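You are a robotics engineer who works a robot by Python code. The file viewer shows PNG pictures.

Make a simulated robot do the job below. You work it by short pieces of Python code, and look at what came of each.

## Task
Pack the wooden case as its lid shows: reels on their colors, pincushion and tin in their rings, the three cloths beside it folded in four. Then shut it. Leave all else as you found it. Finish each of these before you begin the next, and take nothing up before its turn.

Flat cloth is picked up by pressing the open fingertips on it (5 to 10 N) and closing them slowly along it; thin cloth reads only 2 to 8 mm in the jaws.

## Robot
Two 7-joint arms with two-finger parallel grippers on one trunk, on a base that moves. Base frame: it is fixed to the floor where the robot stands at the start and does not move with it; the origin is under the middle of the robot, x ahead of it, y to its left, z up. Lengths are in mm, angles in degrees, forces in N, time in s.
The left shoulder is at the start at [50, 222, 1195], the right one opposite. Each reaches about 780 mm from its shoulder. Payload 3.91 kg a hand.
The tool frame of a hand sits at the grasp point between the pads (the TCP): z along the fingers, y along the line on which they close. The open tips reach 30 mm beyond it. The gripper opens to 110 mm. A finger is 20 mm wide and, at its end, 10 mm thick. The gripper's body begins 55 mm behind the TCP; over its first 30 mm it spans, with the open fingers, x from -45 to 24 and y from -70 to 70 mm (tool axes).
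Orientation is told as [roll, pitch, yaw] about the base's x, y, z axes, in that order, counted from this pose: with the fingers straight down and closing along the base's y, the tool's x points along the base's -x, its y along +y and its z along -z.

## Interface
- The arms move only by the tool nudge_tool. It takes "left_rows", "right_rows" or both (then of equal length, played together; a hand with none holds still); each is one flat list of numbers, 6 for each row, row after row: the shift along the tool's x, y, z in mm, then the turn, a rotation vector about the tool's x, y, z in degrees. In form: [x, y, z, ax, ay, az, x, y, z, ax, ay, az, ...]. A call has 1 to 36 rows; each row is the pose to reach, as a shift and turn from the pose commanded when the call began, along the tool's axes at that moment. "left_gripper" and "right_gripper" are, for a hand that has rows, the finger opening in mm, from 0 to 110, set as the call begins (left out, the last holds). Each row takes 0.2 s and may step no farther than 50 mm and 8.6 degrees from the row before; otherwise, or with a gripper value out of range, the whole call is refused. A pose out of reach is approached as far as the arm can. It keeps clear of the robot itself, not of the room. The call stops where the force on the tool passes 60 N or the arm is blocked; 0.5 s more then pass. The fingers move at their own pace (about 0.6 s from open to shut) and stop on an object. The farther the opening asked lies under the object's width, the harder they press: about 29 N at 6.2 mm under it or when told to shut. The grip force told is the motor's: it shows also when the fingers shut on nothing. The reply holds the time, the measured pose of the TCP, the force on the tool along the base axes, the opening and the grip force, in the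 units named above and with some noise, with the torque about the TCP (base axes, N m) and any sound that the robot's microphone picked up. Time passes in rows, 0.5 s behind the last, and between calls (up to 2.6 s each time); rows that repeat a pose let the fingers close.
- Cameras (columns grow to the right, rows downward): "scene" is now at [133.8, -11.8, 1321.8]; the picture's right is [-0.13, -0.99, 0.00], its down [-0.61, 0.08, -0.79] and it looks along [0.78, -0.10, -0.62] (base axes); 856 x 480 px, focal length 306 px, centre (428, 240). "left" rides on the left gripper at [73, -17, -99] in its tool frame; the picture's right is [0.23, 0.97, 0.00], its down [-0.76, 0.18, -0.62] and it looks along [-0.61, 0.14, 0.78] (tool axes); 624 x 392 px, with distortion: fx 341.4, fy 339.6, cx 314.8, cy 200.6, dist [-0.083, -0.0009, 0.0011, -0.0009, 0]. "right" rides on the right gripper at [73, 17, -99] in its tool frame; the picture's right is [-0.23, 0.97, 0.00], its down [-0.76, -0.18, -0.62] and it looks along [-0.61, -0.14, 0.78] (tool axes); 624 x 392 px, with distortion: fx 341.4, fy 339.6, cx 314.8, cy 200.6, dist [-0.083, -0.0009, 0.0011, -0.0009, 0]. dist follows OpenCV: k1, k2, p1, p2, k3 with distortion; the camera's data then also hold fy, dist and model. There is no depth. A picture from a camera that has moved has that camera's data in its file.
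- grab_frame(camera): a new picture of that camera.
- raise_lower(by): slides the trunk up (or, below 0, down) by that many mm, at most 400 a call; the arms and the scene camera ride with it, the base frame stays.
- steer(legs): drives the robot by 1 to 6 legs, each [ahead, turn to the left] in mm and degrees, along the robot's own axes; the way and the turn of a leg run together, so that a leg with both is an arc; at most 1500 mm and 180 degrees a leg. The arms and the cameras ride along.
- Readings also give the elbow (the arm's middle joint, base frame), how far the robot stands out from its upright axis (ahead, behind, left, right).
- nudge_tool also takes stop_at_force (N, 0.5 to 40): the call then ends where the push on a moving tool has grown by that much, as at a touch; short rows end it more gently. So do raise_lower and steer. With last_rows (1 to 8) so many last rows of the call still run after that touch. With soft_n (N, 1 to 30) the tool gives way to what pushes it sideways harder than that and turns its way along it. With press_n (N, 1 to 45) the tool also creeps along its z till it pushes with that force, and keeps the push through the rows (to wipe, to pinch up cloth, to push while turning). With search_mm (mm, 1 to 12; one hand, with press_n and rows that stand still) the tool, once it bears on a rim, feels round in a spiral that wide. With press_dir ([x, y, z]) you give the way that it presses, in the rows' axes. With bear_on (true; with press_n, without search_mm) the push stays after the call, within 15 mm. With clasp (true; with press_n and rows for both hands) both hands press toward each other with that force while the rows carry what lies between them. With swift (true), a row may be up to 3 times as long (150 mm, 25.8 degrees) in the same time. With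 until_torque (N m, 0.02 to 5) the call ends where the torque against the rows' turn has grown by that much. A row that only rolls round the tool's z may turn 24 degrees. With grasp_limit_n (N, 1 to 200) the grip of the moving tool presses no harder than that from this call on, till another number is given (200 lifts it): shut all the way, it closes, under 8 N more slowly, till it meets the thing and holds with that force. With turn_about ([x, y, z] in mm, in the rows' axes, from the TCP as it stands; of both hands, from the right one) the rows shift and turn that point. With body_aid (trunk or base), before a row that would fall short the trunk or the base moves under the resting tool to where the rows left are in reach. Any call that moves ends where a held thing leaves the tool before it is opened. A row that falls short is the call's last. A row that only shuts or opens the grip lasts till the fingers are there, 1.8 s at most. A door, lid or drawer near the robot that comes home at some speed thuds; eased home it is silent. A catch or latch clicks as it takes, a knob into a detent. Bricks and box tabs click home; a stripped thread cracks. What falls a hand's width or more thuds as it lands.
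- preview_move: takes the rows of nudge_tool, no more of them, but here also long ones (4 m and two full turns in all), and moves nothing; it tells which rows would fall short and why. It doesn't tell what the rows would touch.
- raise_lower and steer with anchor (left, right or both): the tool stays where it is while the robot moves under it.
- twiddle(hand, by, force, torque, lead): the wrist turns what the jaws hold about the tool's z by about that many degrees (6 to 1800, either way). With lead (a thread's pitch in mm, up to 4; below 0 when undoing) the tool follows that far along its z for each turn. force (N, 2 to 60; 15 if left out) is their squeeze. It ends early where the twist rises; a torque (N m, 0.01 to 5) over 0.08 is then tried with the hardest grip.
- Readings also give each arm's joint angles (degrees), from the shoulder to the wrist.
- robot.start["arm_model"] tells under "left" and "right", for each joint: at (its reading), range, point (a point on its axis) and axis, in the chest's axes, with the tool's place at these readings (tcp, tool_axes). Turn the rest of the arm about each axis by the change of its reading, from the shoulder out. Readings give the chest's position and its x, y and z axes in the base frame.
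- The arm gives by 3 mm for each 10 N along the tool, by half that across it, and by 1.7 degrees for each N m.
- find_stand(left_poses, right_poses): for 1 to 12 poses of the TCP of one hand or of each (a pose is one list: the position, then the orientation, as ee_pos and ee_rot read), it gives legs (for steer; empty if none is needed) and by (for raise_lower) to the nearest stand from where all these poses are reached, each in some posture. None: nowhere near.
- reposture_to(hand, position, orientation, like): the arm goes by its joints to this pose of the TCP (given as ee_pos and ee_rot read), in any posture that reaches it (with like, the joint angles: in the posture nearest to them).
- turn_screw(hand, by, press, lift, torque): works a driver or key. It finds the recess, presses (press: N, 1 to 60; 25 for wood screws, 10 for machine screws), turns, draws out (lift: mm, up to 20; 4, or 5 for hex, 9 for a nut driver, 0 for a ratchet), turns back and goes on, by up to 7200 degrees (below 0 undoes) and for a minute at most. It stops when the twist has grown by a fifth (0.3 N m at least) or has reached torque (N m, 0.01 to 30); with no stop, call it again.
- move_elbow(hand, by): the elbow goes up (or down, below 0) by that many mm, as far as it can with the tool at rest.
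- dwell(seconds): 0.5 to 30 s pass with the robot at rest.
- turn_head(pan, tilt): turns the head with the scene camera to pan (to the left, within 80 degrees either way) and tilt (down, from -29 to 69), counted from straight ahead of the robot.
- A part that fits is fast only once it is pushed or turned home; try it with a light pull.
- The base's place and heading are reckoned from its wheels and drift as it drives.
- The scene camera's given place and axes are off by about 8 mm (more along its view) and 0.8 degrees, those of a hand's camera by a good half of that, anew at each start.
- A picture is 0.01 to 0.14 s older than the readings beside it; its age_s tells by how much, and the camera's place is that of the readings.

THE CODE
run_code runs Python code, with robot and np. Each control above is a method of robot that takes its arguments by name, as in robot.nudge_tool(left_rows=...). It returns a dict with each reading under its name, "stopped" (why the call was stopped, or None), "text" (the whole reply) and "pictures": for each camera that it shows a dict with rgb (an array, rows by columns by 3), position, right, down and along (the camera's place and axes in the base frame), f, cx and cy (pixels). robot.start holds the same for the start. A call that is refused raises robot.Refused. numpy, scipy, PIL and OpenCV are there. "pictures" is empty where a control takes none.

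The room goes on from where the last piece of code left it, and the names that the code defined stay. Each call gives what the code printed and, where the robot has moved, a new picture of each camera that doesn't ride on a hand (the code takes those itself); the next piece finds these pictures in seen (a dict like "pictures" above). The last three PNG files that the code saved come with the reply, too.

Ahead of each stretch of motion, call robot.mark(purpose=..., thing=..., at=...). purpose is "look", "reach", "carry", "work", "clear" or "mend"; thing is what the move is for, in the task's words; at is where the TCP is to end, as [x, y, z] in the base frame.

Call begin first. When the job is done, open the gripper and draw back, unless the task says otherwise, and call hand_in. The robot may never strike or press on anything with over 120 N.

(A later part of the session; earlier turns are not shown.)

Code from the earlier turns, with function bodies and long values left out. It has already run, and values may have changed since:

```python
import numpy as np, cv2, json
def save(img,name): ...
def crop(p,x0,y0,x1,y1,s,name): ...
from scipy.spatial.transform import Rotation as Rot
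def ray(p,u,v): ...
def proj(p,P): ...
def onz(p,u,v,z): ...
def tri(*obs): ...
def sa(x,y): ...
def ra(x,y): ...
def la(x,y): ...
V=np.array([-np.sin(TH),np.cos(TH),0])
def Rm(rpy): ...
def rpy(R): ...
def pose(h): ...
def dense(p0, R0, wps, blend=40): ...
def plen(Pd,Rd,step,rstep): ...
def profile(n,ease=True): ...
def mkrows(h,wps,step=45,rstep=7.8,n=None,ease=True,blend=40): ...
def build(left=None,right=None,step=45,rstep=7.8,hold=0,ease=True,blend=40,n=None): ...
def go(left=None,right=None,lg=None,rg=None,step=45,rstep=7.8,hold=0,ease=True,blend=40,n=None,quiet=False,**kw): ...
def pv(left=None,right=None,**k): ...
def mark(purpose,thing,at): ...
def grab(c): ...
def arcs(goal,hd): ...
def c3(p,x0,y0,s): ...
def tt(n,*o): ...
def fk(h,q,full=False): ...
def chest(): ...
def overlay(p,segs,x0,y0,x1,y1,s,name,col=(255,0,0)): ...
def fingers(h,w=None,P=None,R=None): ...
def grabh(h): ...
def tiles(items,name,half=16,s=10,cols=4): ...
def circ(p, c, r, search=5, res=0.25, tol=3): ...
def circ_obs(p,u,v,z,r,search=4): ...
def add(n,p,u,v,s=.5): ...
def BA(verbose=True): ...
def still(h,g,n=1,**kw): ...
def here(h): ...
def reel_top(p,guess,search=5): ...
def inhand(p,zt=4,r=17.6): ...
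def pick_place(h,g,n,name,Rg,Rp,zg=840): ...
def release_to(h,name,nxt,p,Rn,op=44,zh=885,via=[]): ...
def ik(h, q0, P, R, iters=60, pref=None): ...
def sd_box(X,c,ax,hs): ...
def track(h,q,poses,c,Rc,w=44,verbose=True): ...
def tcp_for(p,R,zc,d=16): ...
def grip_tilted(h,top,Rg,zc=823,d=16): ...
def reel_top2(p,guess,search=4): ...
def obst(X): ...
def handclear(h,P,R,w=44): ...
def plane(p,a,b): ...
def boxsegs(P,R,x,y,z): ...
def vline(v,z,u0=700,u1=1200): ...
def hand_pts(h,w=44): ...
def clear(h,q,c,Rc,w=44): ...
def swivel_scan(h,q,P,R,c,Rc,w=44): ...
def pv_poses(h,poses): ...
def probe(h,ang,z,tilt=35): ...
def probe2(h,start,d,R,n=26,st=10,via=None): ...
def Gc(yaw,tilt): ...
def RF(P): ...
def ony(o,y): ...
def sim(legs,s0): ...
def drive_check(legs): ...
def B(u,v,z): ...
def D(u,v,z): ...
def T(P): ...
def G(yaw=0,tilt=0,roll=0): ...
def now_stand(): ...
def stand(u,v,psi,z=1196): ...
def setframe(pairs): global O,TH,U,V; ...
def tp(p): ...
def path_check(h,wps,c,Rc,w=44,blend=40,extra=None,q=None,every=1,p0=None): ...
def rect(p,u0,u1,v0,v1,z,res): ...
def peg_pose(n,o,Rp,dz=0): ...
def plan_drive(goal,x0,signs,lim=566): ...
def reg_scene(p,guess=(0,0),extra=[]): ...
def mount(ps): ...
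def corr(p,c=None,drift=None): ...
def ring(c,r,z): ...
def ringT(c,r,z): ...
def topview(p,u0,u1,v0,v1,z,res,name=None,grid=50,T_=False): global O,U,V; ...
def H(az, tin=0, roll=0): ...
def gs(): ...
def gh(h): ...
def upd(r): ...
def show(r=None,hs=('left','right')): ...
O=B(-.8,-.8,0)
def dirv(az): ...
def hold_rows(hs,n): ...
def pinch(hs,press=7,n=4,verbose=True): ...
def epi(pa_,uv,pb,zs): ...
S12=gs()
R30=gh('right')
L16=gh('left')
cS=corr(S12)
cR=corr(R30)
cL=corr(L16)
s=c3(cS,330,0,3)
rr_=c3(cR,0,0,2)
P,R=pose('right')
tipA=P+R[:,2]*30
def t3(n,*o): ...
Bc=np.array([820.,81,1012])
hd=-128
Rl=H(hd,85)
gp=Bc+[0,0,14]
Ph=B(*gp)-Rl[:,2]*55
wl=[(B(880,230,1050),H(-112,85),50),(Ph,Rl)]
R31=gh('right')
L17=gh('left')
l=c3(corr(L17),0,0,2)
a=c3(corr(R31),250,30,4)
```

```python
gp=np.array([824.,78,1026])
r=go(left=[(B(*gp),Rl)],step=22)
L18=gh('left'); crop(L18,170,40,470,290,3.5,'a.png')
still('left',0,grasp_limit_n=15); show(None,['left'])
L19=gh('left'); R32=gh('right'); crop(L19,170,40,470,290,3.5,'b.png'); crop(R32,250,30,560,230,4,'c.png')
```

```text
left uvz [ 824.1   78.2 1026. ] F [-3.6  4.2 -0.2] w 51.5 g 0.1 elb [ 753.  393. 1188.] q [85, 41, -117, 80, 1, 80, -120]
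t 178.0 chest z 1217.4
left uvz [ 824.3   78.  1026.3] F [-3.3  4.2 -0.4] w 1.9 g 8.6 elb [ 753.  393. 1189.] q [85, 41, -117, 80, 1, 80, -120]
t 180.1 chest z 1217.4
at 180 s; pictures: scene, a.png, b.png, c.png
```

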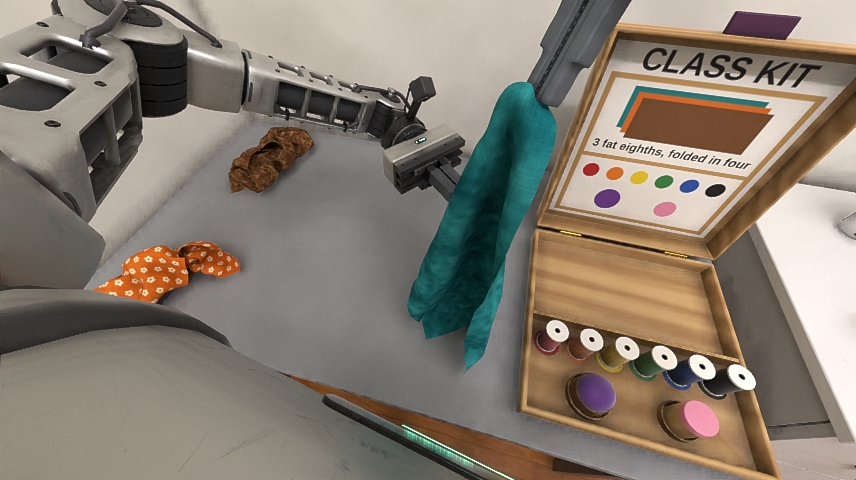

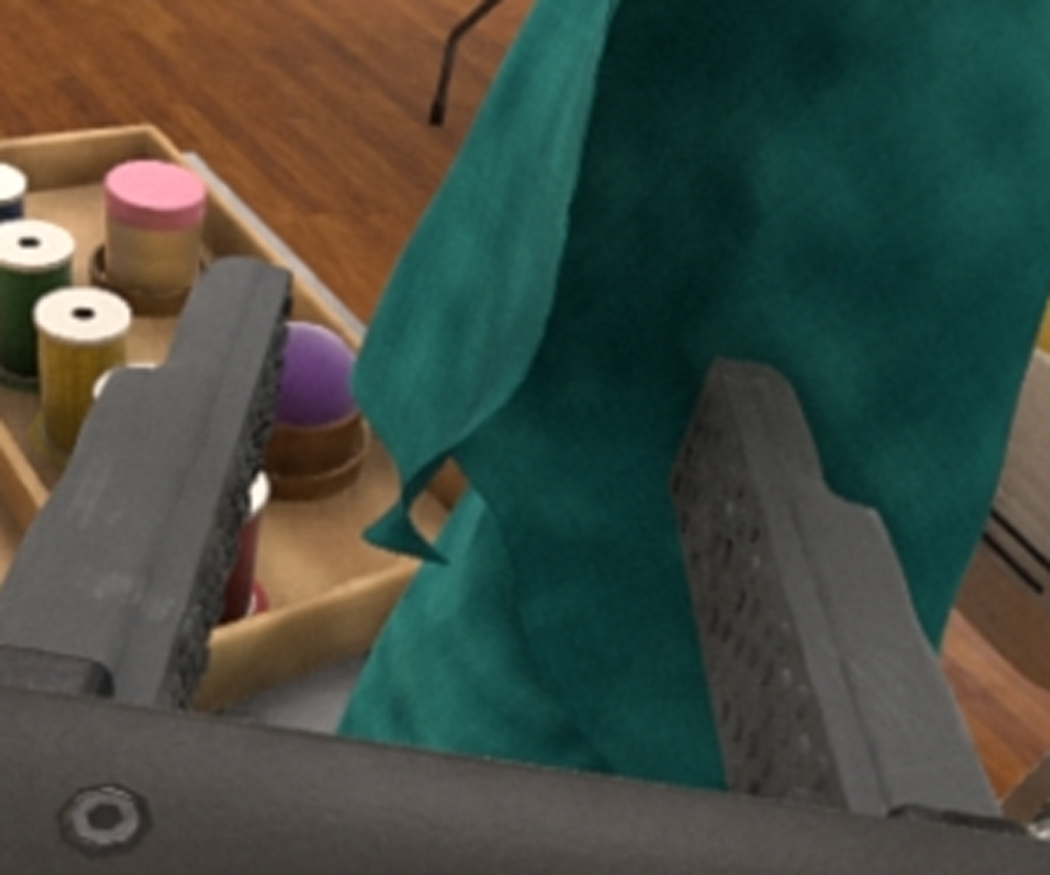

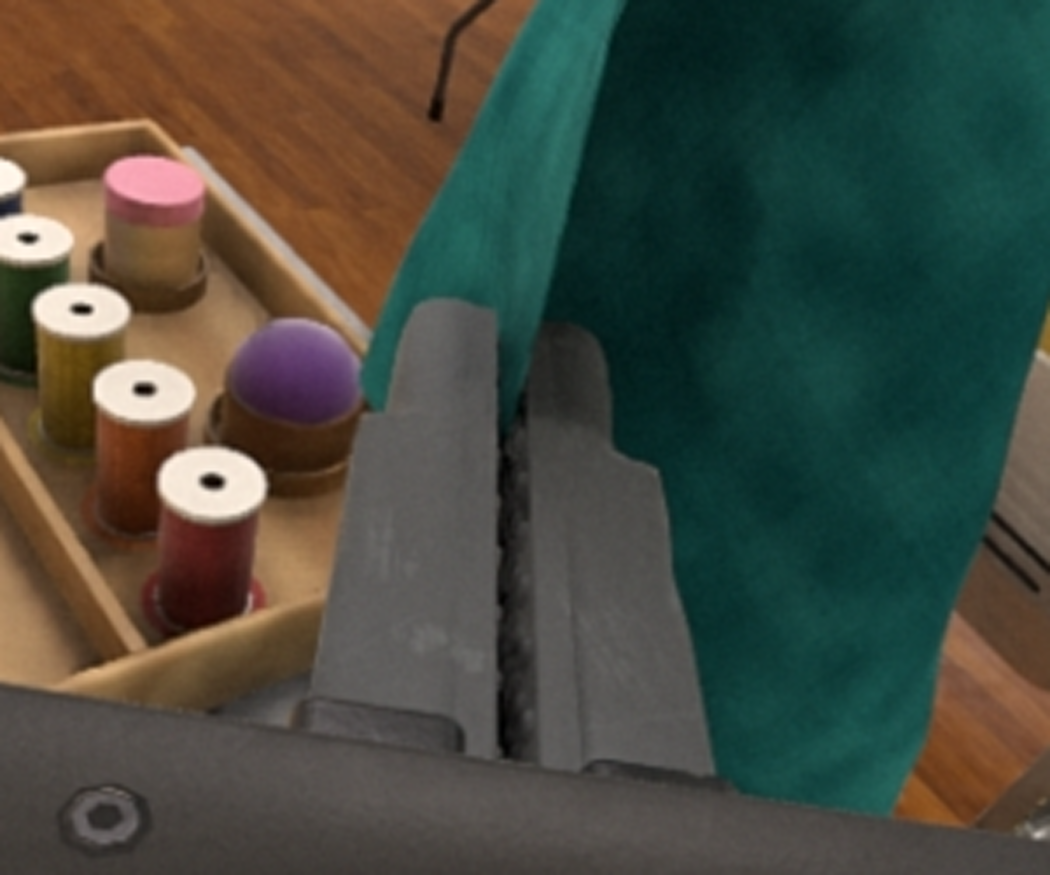

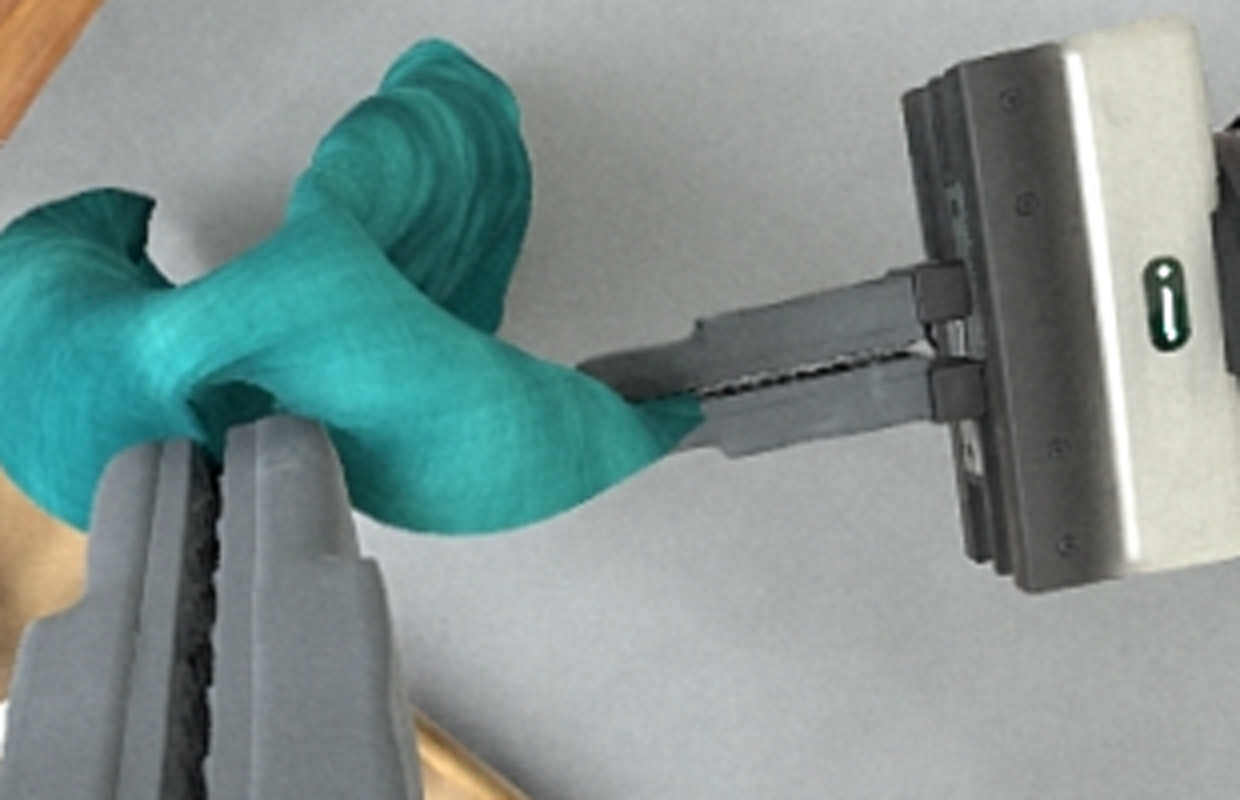

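```python
GD=20.
def gpt(h): P,R=pose(h); return T(P+R[:,2]*GD)
def tcp_g(g,R): return B(*g)-R[:,2]*GD
def rows_from(h,poses):
    p0,R0=pose(h); return np.array([np.r_[R0.T@(P-p0),Rot.from_matrix(R0.T@R).as_rotvec(degrees=True)] for P,R in poses])
def sample2(fn,step=42,rstep=8,ease=True,nmin=1):
    # fn(t) -> {hand:(P,R)}, t in 0..1; evenly paced rows
    ts=np.linspace(0,1,301); X=[fn(t) for t in ts]; ds=np.zeros(300)
    for h in X[0]:
        Pd=np.array([x[h][0] for x in X]); Rd=Rot.from_matrix(np.array([x[h][1] for x in X])); ds=np.maximum(ds,np.diff(plen(Pd,Rd,step,rstep)))
    s=np.r_[0,np.cumsum(ds)]; m=nmin
    while profile(m,ease)[1]<s[-1]: m+=1
    tt_=np.interp(profile(m,ease)[0]*s[-1],s,ts); Y=[fn(t) for t in tt_]
    return {h:[y[h] for y in Y] for h in X[0]}
def args2(S): return {h+'_rows':[round(float(x),3) for x in rows_from(h,ps).ravel()] for h,ps in S.items()}
def run2(S,quiet=False,**kw):
    r=upd(robot.nudge_tool(**args2(S),**kw))
    if not quiet: show(r,list(S))
    return r
def pv2(S): t=robot.preview_move(**args2(S))['text']; print(len(list(S.values())[0]),'rows:',t); return 'every row' in t
def slerp(R0,R1,t): return (Rot.from_matrix(R0)*Rot.from_rotvec(Rot.from_matrix(R0.T@R1).as_rotvec()*t)).as_matrix()
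def poly(pts,blend=40):
    Pd,_=dense(np.array(pts[0],float),np.eye(3),[(np.array(p[:3],float),np.eye(3),*p[3:]) for p in pts[1:]],blend)
    s=np.r_[0,np.cumsum(np.linalg.norm(np.diff(Pd,axis=0),axis=1)+1e-9)]; s/=s[-1]
    return lambda t:np.array([np.interp(t,s,Pd[:,k]) for k in range(3)])
def pair_move(mids,d1,w1,Rl1,Rr1,blend=40,tr=lambda t:t):
    gl,gr=gpt('left'),gpt('right'); m=poly([(gl+gr)/2]+mids,blend); w0=np.linalg.norm(gl-gr); d0=(gl-gr)/w0; d1=np.array(d1,float)/np.linalg.norm(d1)
    ax=np.cross(d0,d1); an=np.arctan2(np.linalg.norm(ax),d0@d1); ax=ax/max(np.linalg.norm(ax),1e-9)
    Rl0,Rr0=pose('left')[1],pose('right')[1]
    def fn(t):
        k=tr(t); d=Rot.from_rotvec(ax*an*k).apply(d0); w=w0+(w1-w0)*k; Rl=slerp(Rl0,Rl1,k); Rr=slerp(Rr0,Rr1,k)
        return {'left':(tcp_g(m(t)+d*w/2,Rl),Rl),'right':(tcp_g(m(t)-d*w/2,Rr),Rr)}
    return fn
print(gpt('left'),gpt('right'),np.linalg.norm(gpt('left')-gpt('right')))
S=sample2(pair_move([(770,100,1250)],(0,1,0),192,H(-90,40),H(90,40)))
if pv2(S):
    mark('work','teal cloth',S['left'][-1][0]); run2(S)
    S14=gs(); R33=gh('right'); L20=gh('left'); crop(L20,0,0,624,392,2,'a.png'); crop(R33,0,0,624,392,2,'b.png')
```

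```text
[ 812.    62.3 1024.4] [ 763.3   15.2 1211.7] 199.14943251332565
9 rows: every row is in reach
left uvz [ 769.6  208.8 1264.9] F [-0.8  2.4 -1.5] w 1.9 g 14.8 elb [ 590.  518. 1285.] q [145, 77, -111, 116, -39, 82, -36]
right uvz [ 770.2   -8.8 1265. ] F [ 0.7 -0.7 -0.5] w 1.9 g 6.7 elb [ 674. -373. 1284.] q [103, 32, -68, 105, -58, 76, -16]
t 182.4 chest z 1218.1
at 182 s; pictures: scene, a.png, b.png
```

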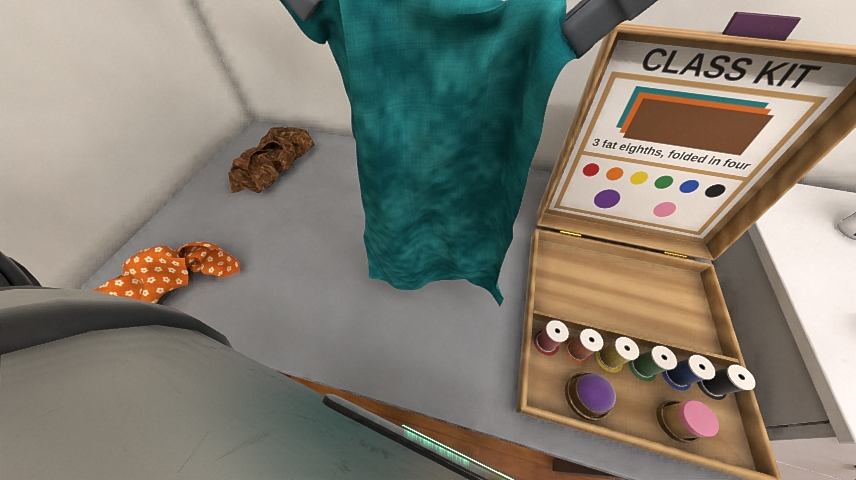

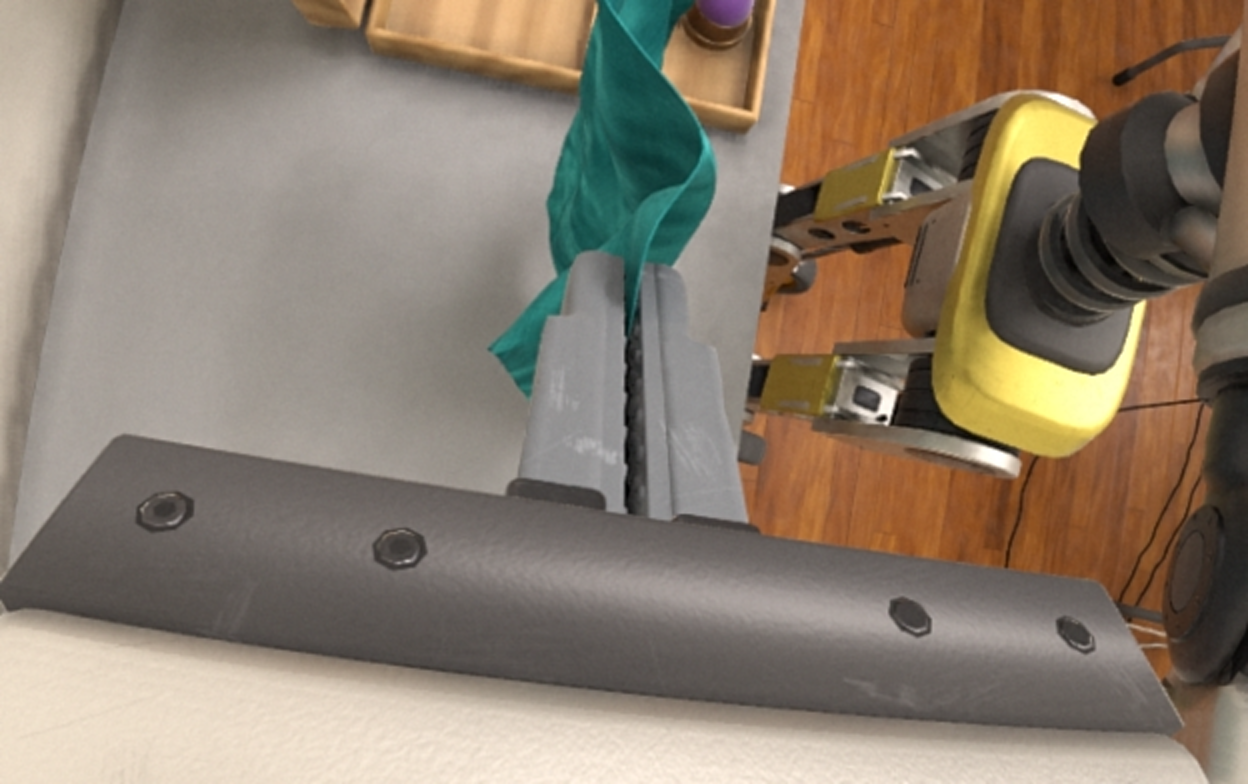

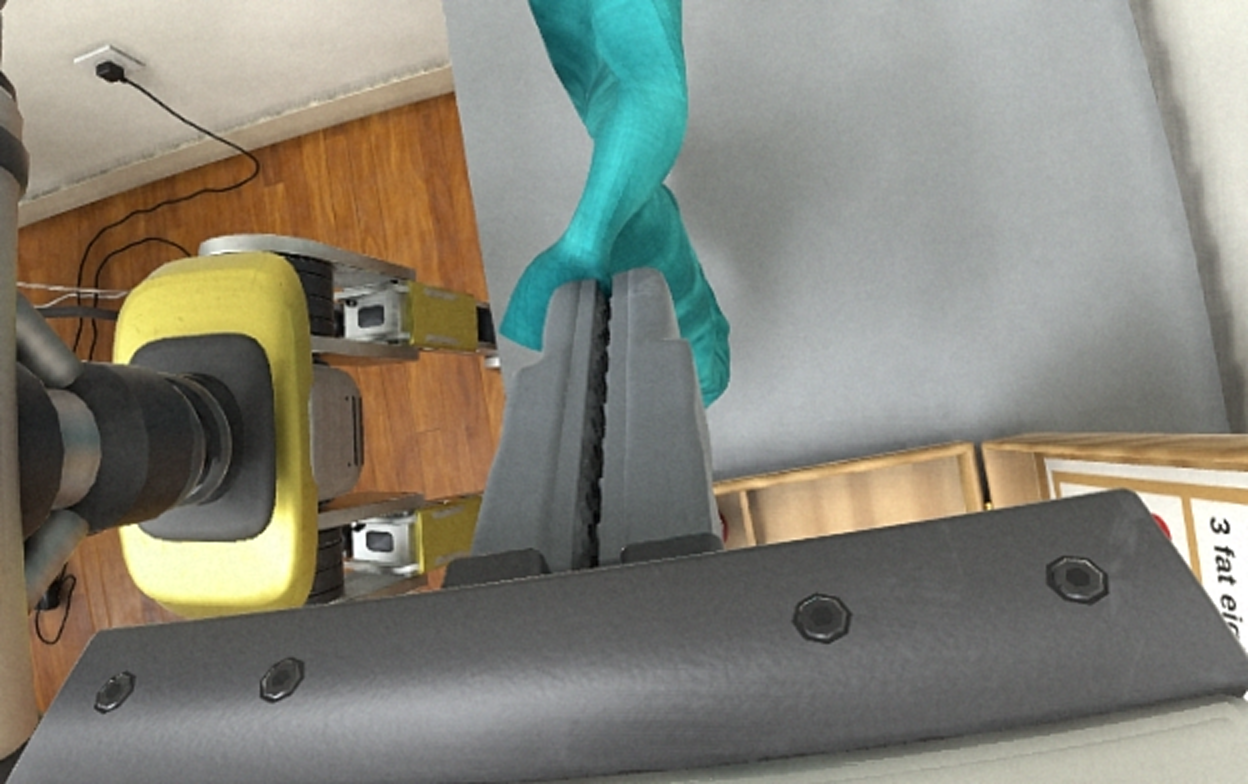

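```python
crop(S14,270,0,600,320,4,'a.png')
cS=corr(S14); l=c3(corr(L20),0,0,2); a=c3(corr(R33),0,0,2)
for uv in[(365,243),(369,277),(364,235)]:
    P,e=tri((cS,*uv),l(489,349)); print(uv,T(P),e)
for uv in[(501,305),(497,283)]:
    for uv2 in[(705,407),(500,336)]:
        P,e=tri((cS,*uv),a(*uv2)); print(uv,uv2,T(P),e)
print(T(onz(*l(489,349),850)),T(onz(*l(489,349),810)))
for z in(800,830,860): print(z,T(onz(cS,501,305,z)),T(onz(cS,369,277,z)),T(onz(cS,420,290,z)))
```

```text
(365, 243) [802. 198. 913.] [23.9, 23.9]
(369, 277) [799.7 196.5 816. ] [34.5, 34.5]
(364, 235) [802.2 198.2 932.9] [21.9, 21.9]
(501, 305) (705, 407) [767.1 -15.2 851.2] [7.7, 7.7]
(501, 305) (500, 336) [ 674.1   23.7 1052.1] [20.9, 20.9]
(497, 283) (705, 407) [771.8  -6.6 906.5] [1.9, 1.9]
(497, 283) (500, 336) [ 683.1   26.5 1070. ] [14.3, 14.3]
[822.5 175.4 850. ] [825.3 172.3 810. ]
800 [790.3 -29.4 800. ] [780.6 224.4 800. ] [780.1 121.7 800. ]
830 [775.5 -25.4 830. ] [766.4 213.9 830. ] [765.9 117.  830. ]
860 [760.8 -21.4 860. ] [752.2 203.4 860. ] [751.8 112.4 860. ]
at 182 s; pictures: a.png
```

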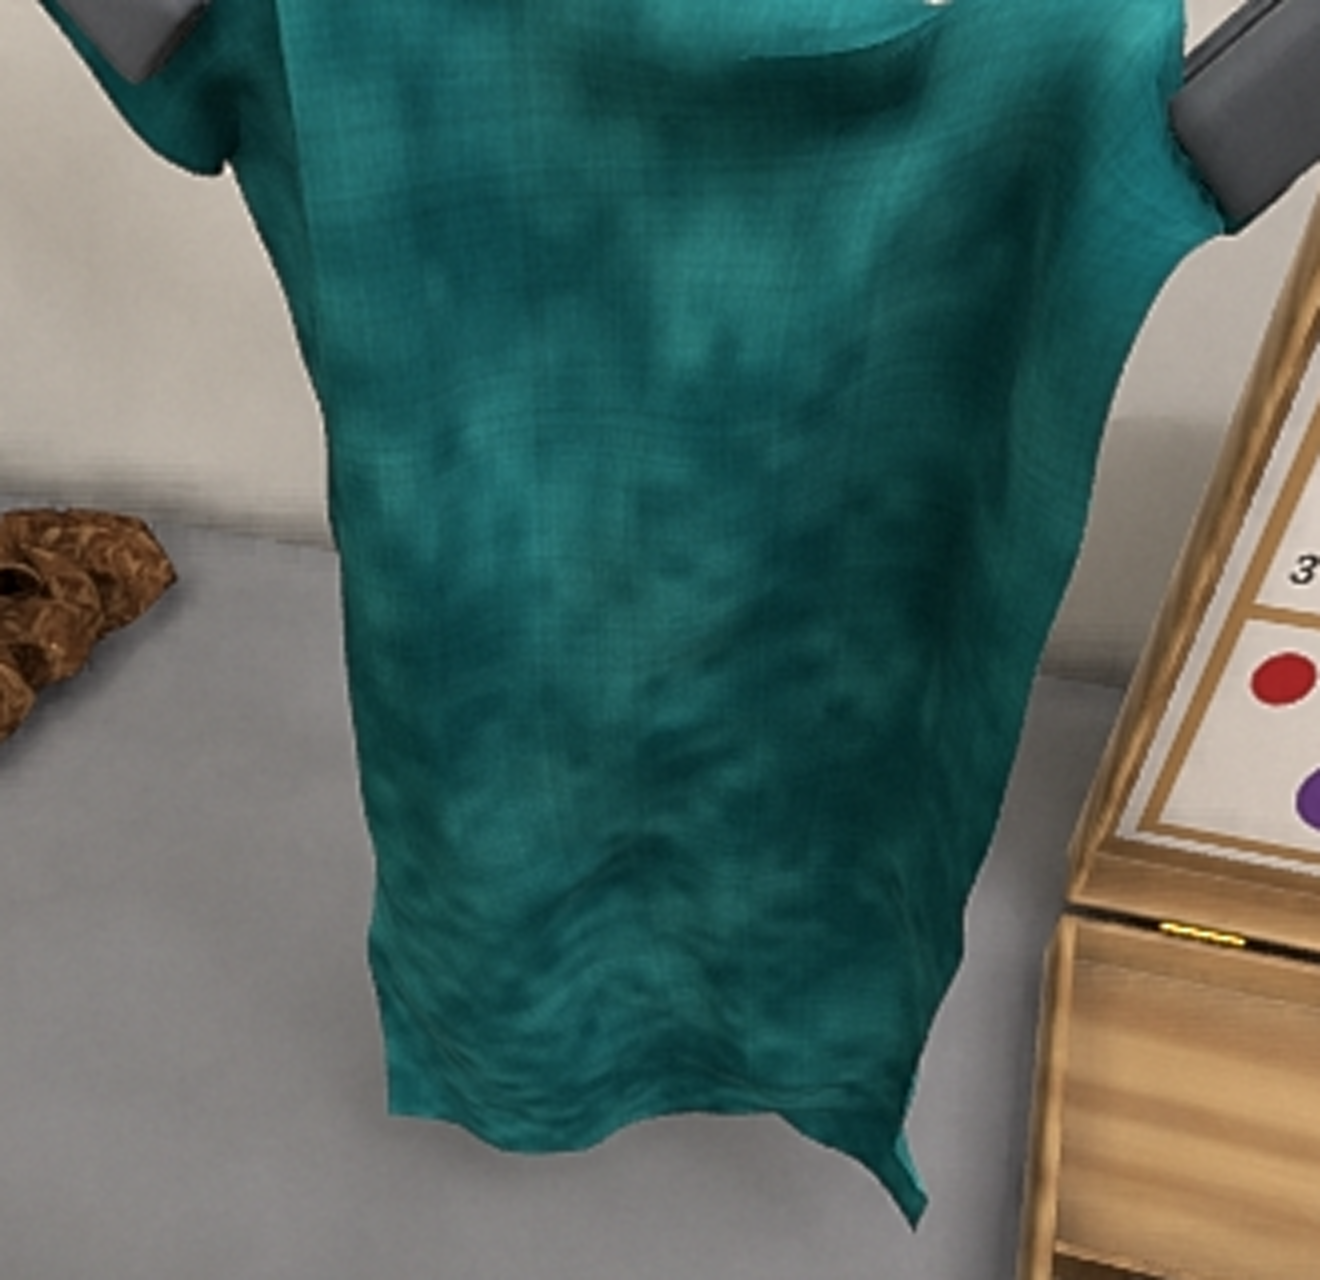

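```python
def HR(az,tin,fwd):
    # H() then leaned so that the fingers point ahead (+u) by fwd degrees
    return Rot.from_rotvec(V*np.radians(-fwd)).as_matrix()@H(az,tin)
print(T(O+HR(90,15,30)[:,2]))
S=sample2(pair_move([(700,120,1235,30),(800,125,1135,60),(955,125,1020)],(0,1,0),210,HR(-90,18,25),HR(90,18,25),tr=lambda t:min(1,max(0,(t-.1)/.8))),step=32)
if pv2(S):
    mark('work','teal cloth, first fold',S['left'][-1][0]); run2(S)
    S15=gs(); R34=gh('right'); L21=gh('left'); crop(L21,0,0,624,392,2,'a.png'); crop(R34,0,0,624,392,2,'b.png'); topview(corr(S15),620,1000,-60,320,781,.35,'c.png')
```

```text
[ 0.5  0.3 -0.8]
14 rows: every row is in reach
left uvz [ 947.6  236.9 1037.3] F [ 0.1  0.3 -0.8] w 1.9 g 14.6 elb [ 663.  486. 1263.] q [114, 65, -122, 108, -90, 47, -44]
right uvz [ 946.7   13.  1036.4] F [ 3.   0.3 -1.1] w 1.9 g 6.6 elb [ 723. -293. 1222.] q [91, 15, -95, 86, -103, 58, -26]
t 188.2 chest z 1216.6
at 188 s; pictures: scene, a.png, b.png, c.png
```

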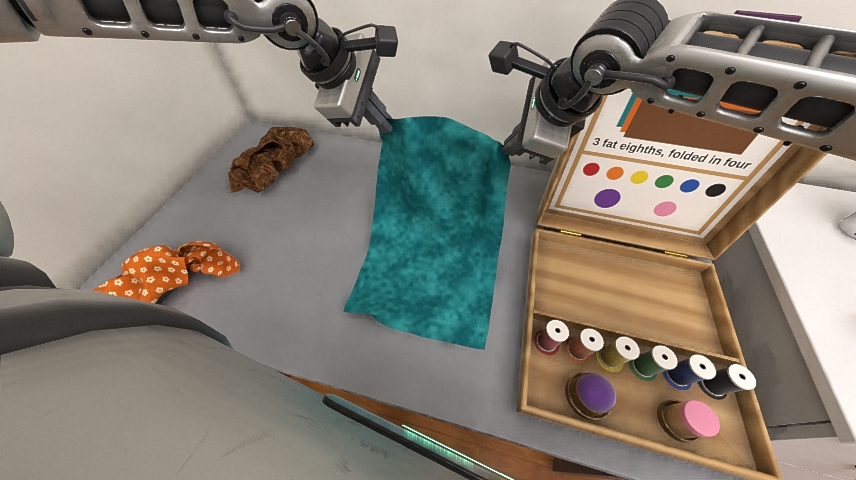

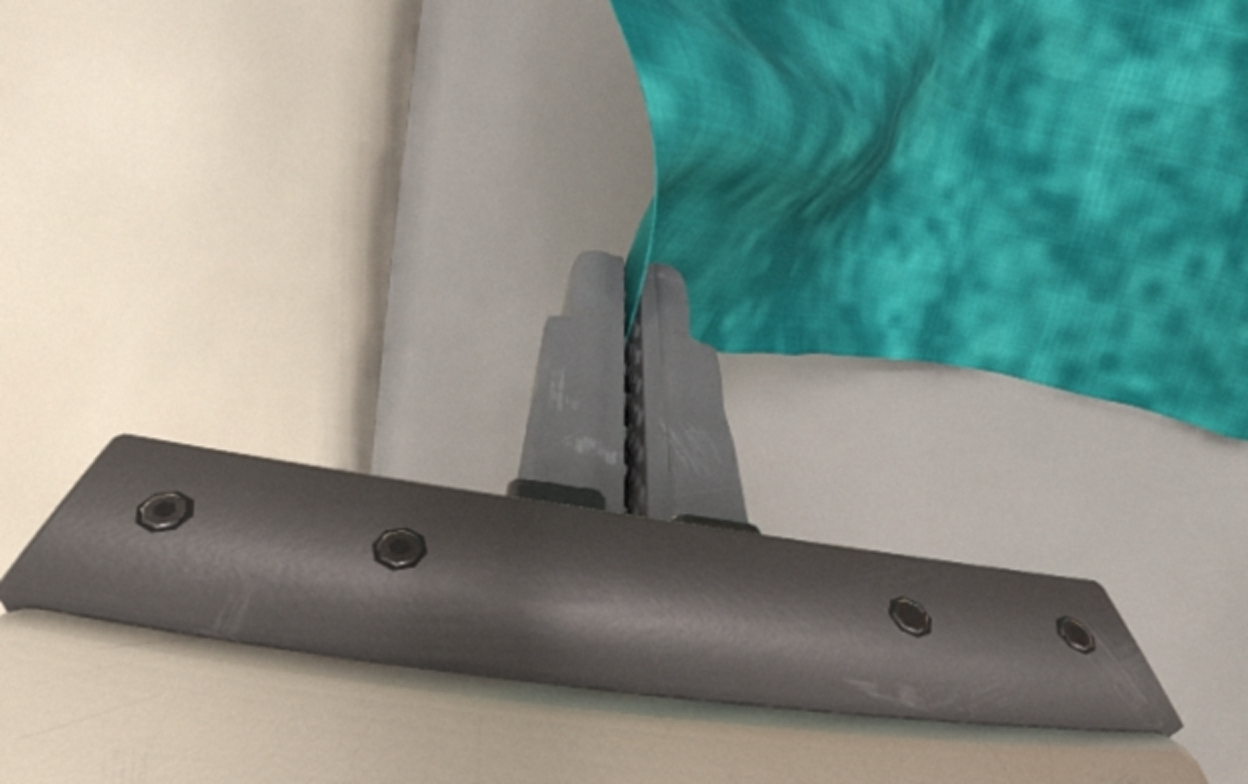

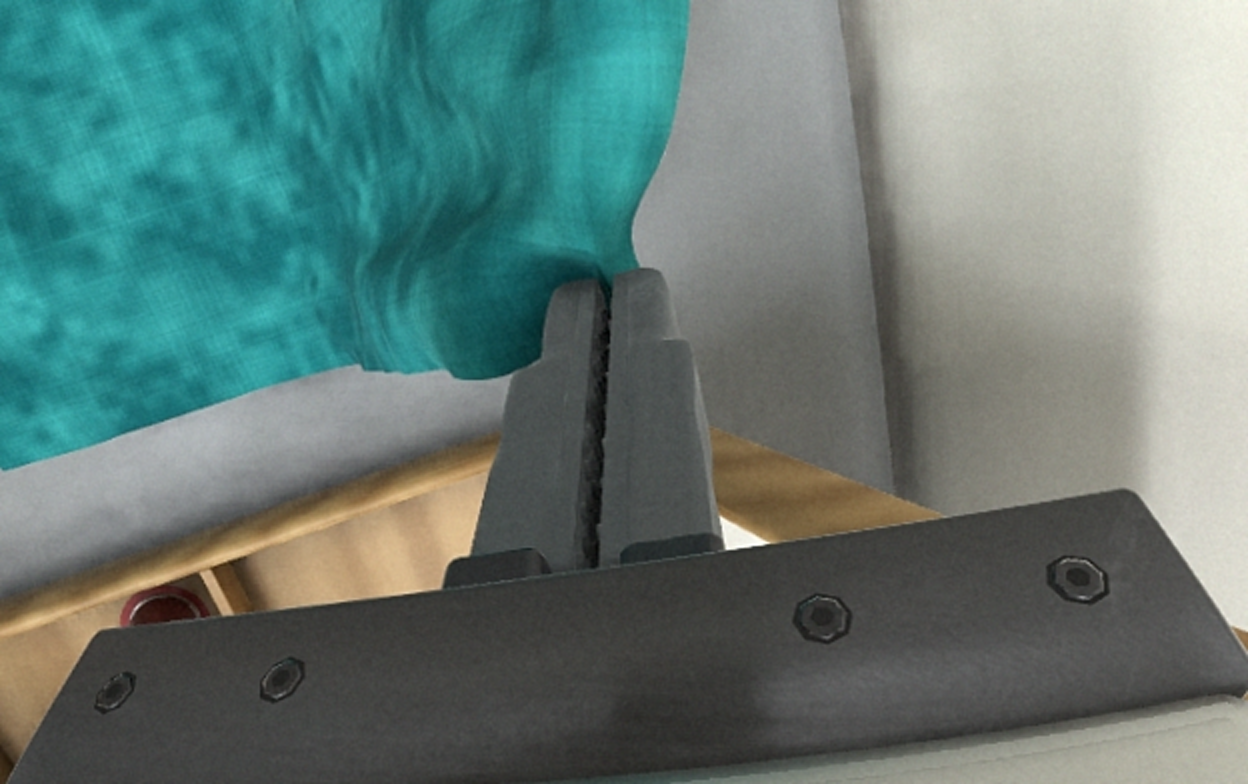

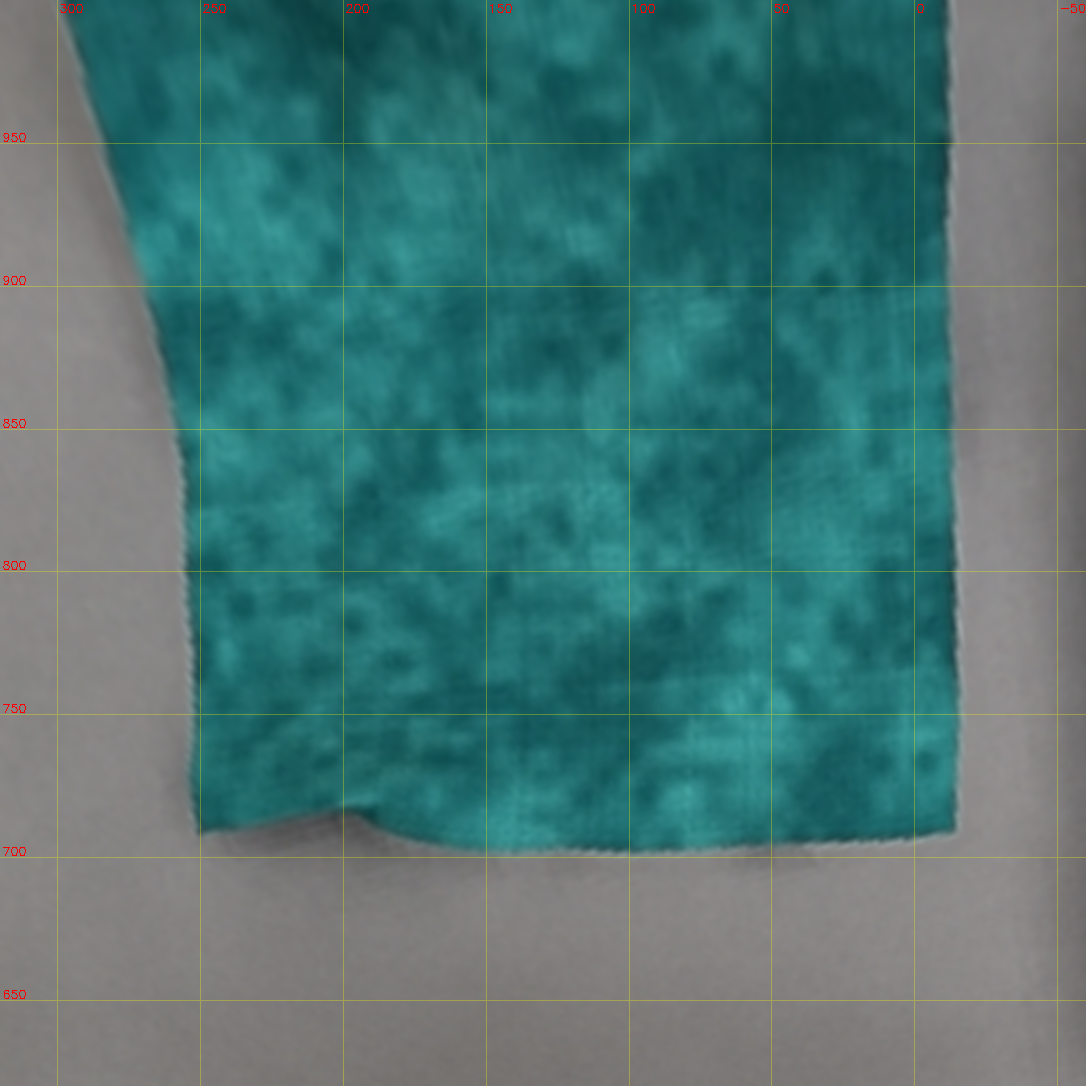

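```python
S=sample2(pair_move([(965,117,978,25),(860,114,950,60),(775,113,870,40),(748,113,832)],(-.04,1,0),216,HR(-90,15,32),HR(90,15,32)),step=28)
if pv2(S):
    mark('work','teal cloth, first fold',S['left'][-1][0]); run2(S)
    S16=gs(); R35=gh('right'); L22=gh('left'); crop(L22,0,0,624,392,2,'a.png'); crop(R35,0,0,624,392,2,'b.png'); topview(corr(S16),620,1000,-60,320,783,.35,'c.png')
    print(gpt('left'),gpt('right'))
```

```text
13 rows: every row is in reach
left uvz [733.1 226.6 847.8] F [ 1.1  1.9 -0.5] w 1.9 g 14.7 elb [ 387.  422. 1007.] q [-37, 34, -2, 136, -159, 58, -61]
right uvz [741.6   0.3 849.2] F [-0.1  1.3  0.7] w 1.9 g 5.9 elb [ 685. -320. 1096.] q [66, 21, -116, 119, -164, 68, 20]
t 194.5 chest z 1217.2
[743.4 221.5 831.4] [751.8   5.5 832.8]
at 195 s; pictures: scene, a.png, b.png, c.png
```

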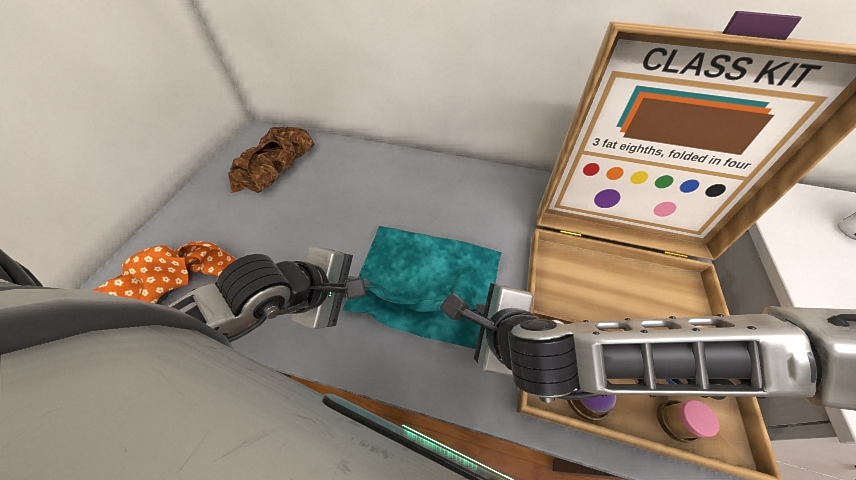

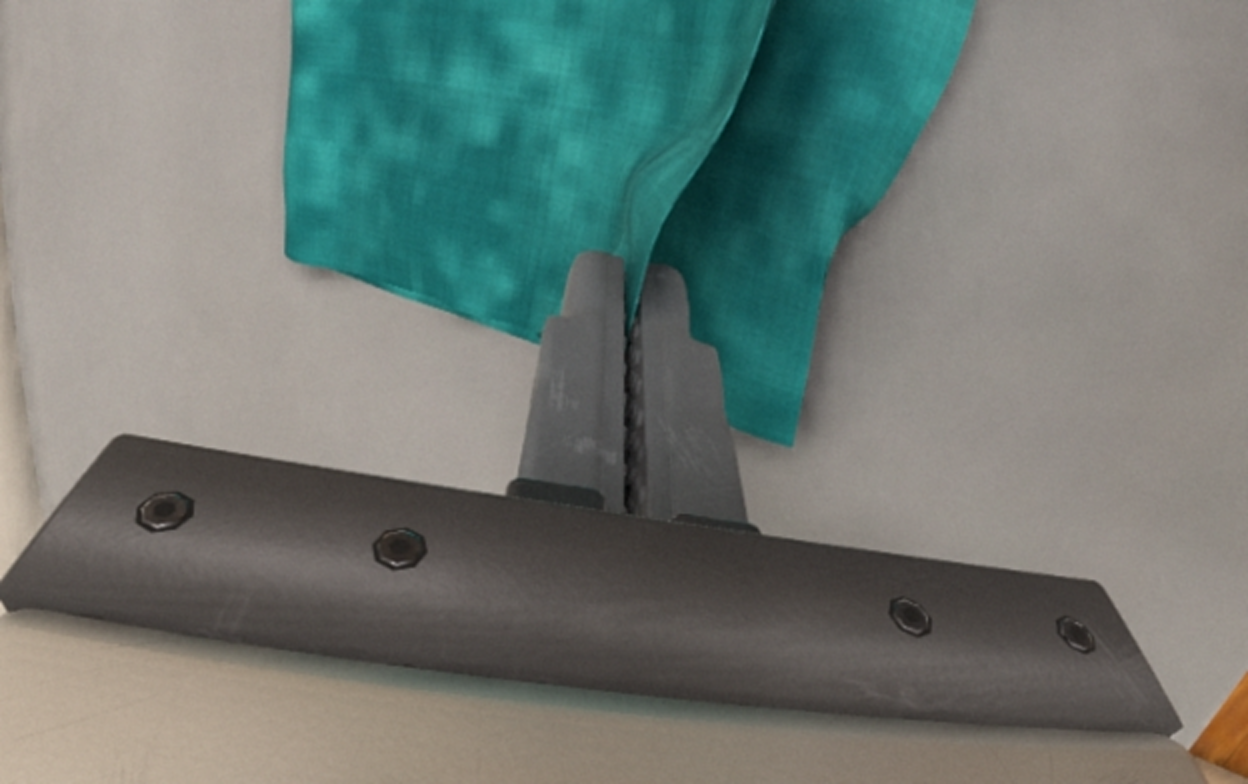

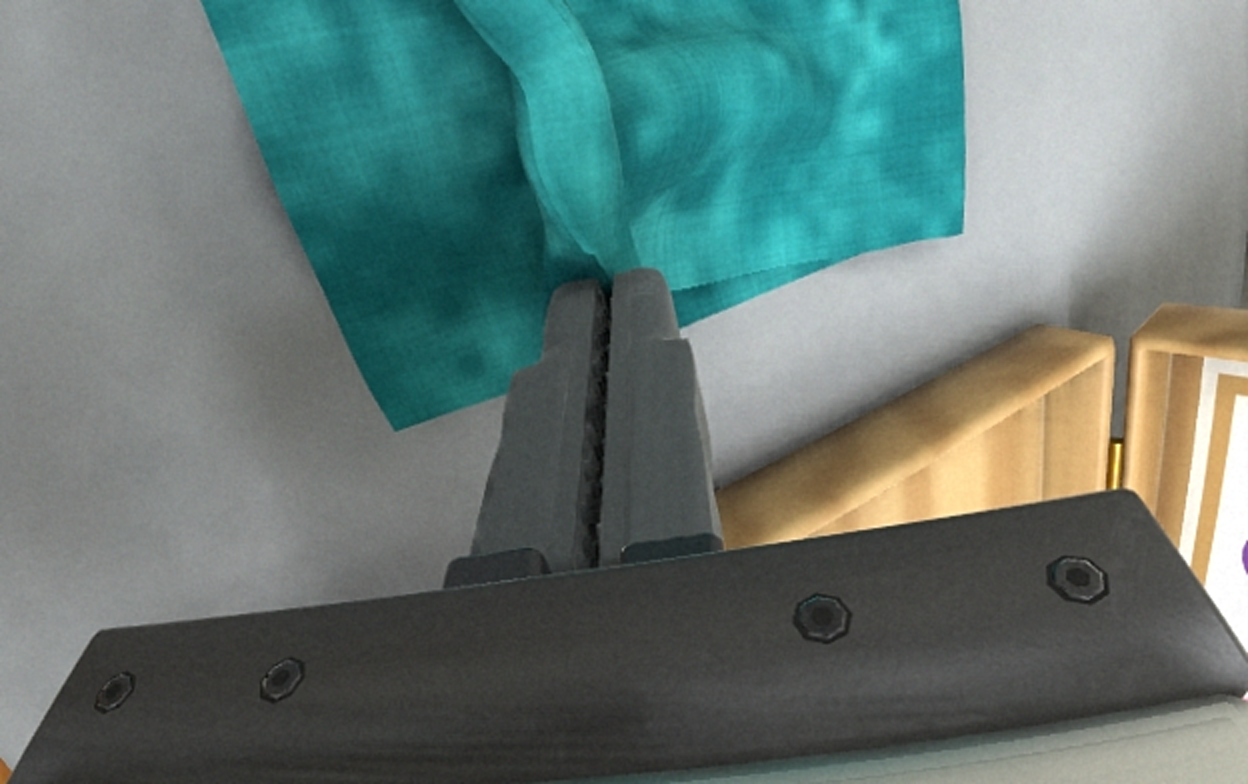

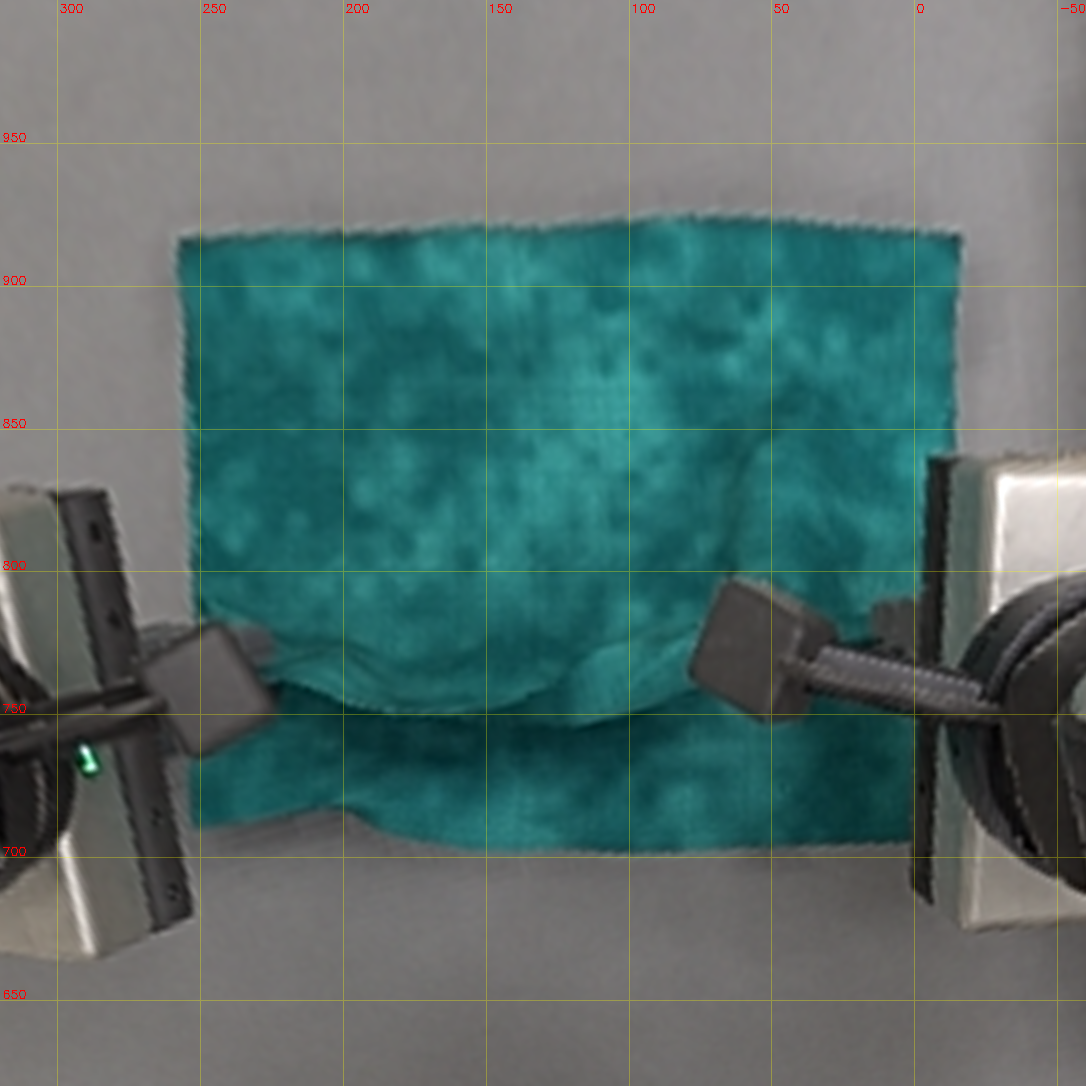

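```python
Rl_,Rr_=HR(-90,15,30),HR(90,15,30)
gl,gr=np.array([728.,229,805]),np.array([737.,-3,805])
r=go(left=[(tcp_g(gl,Rl_),Rl_)],right=[(tcp_g(gr,Rr_),Rr_)],step=14)
R36=gh('right'); L23=gh('left'); crop(L23,100,40,560,300,2.5,'a.png'); crop(R36,100,40,560,300,2.5,'b.png')
```

```text
left uvz [718.1 233.5 821.7] F [1.8 3.5 0. ] w 1.9 g 14.6 elb [ 376.  423. 1014.] q [-40, 33, -2, 133, -158, 54, -63]
right uvz [729.6  -8.6 824.1] F [1.5 1.9 0.1] w 1.9 g 6.7 elb [ 728. -259. 1169.] q [83, 7, -138, 118, -164, 60, 47]
t 195.8 chest z 1217.5
at 196 s; pictures: scene, a.png, b.png
```

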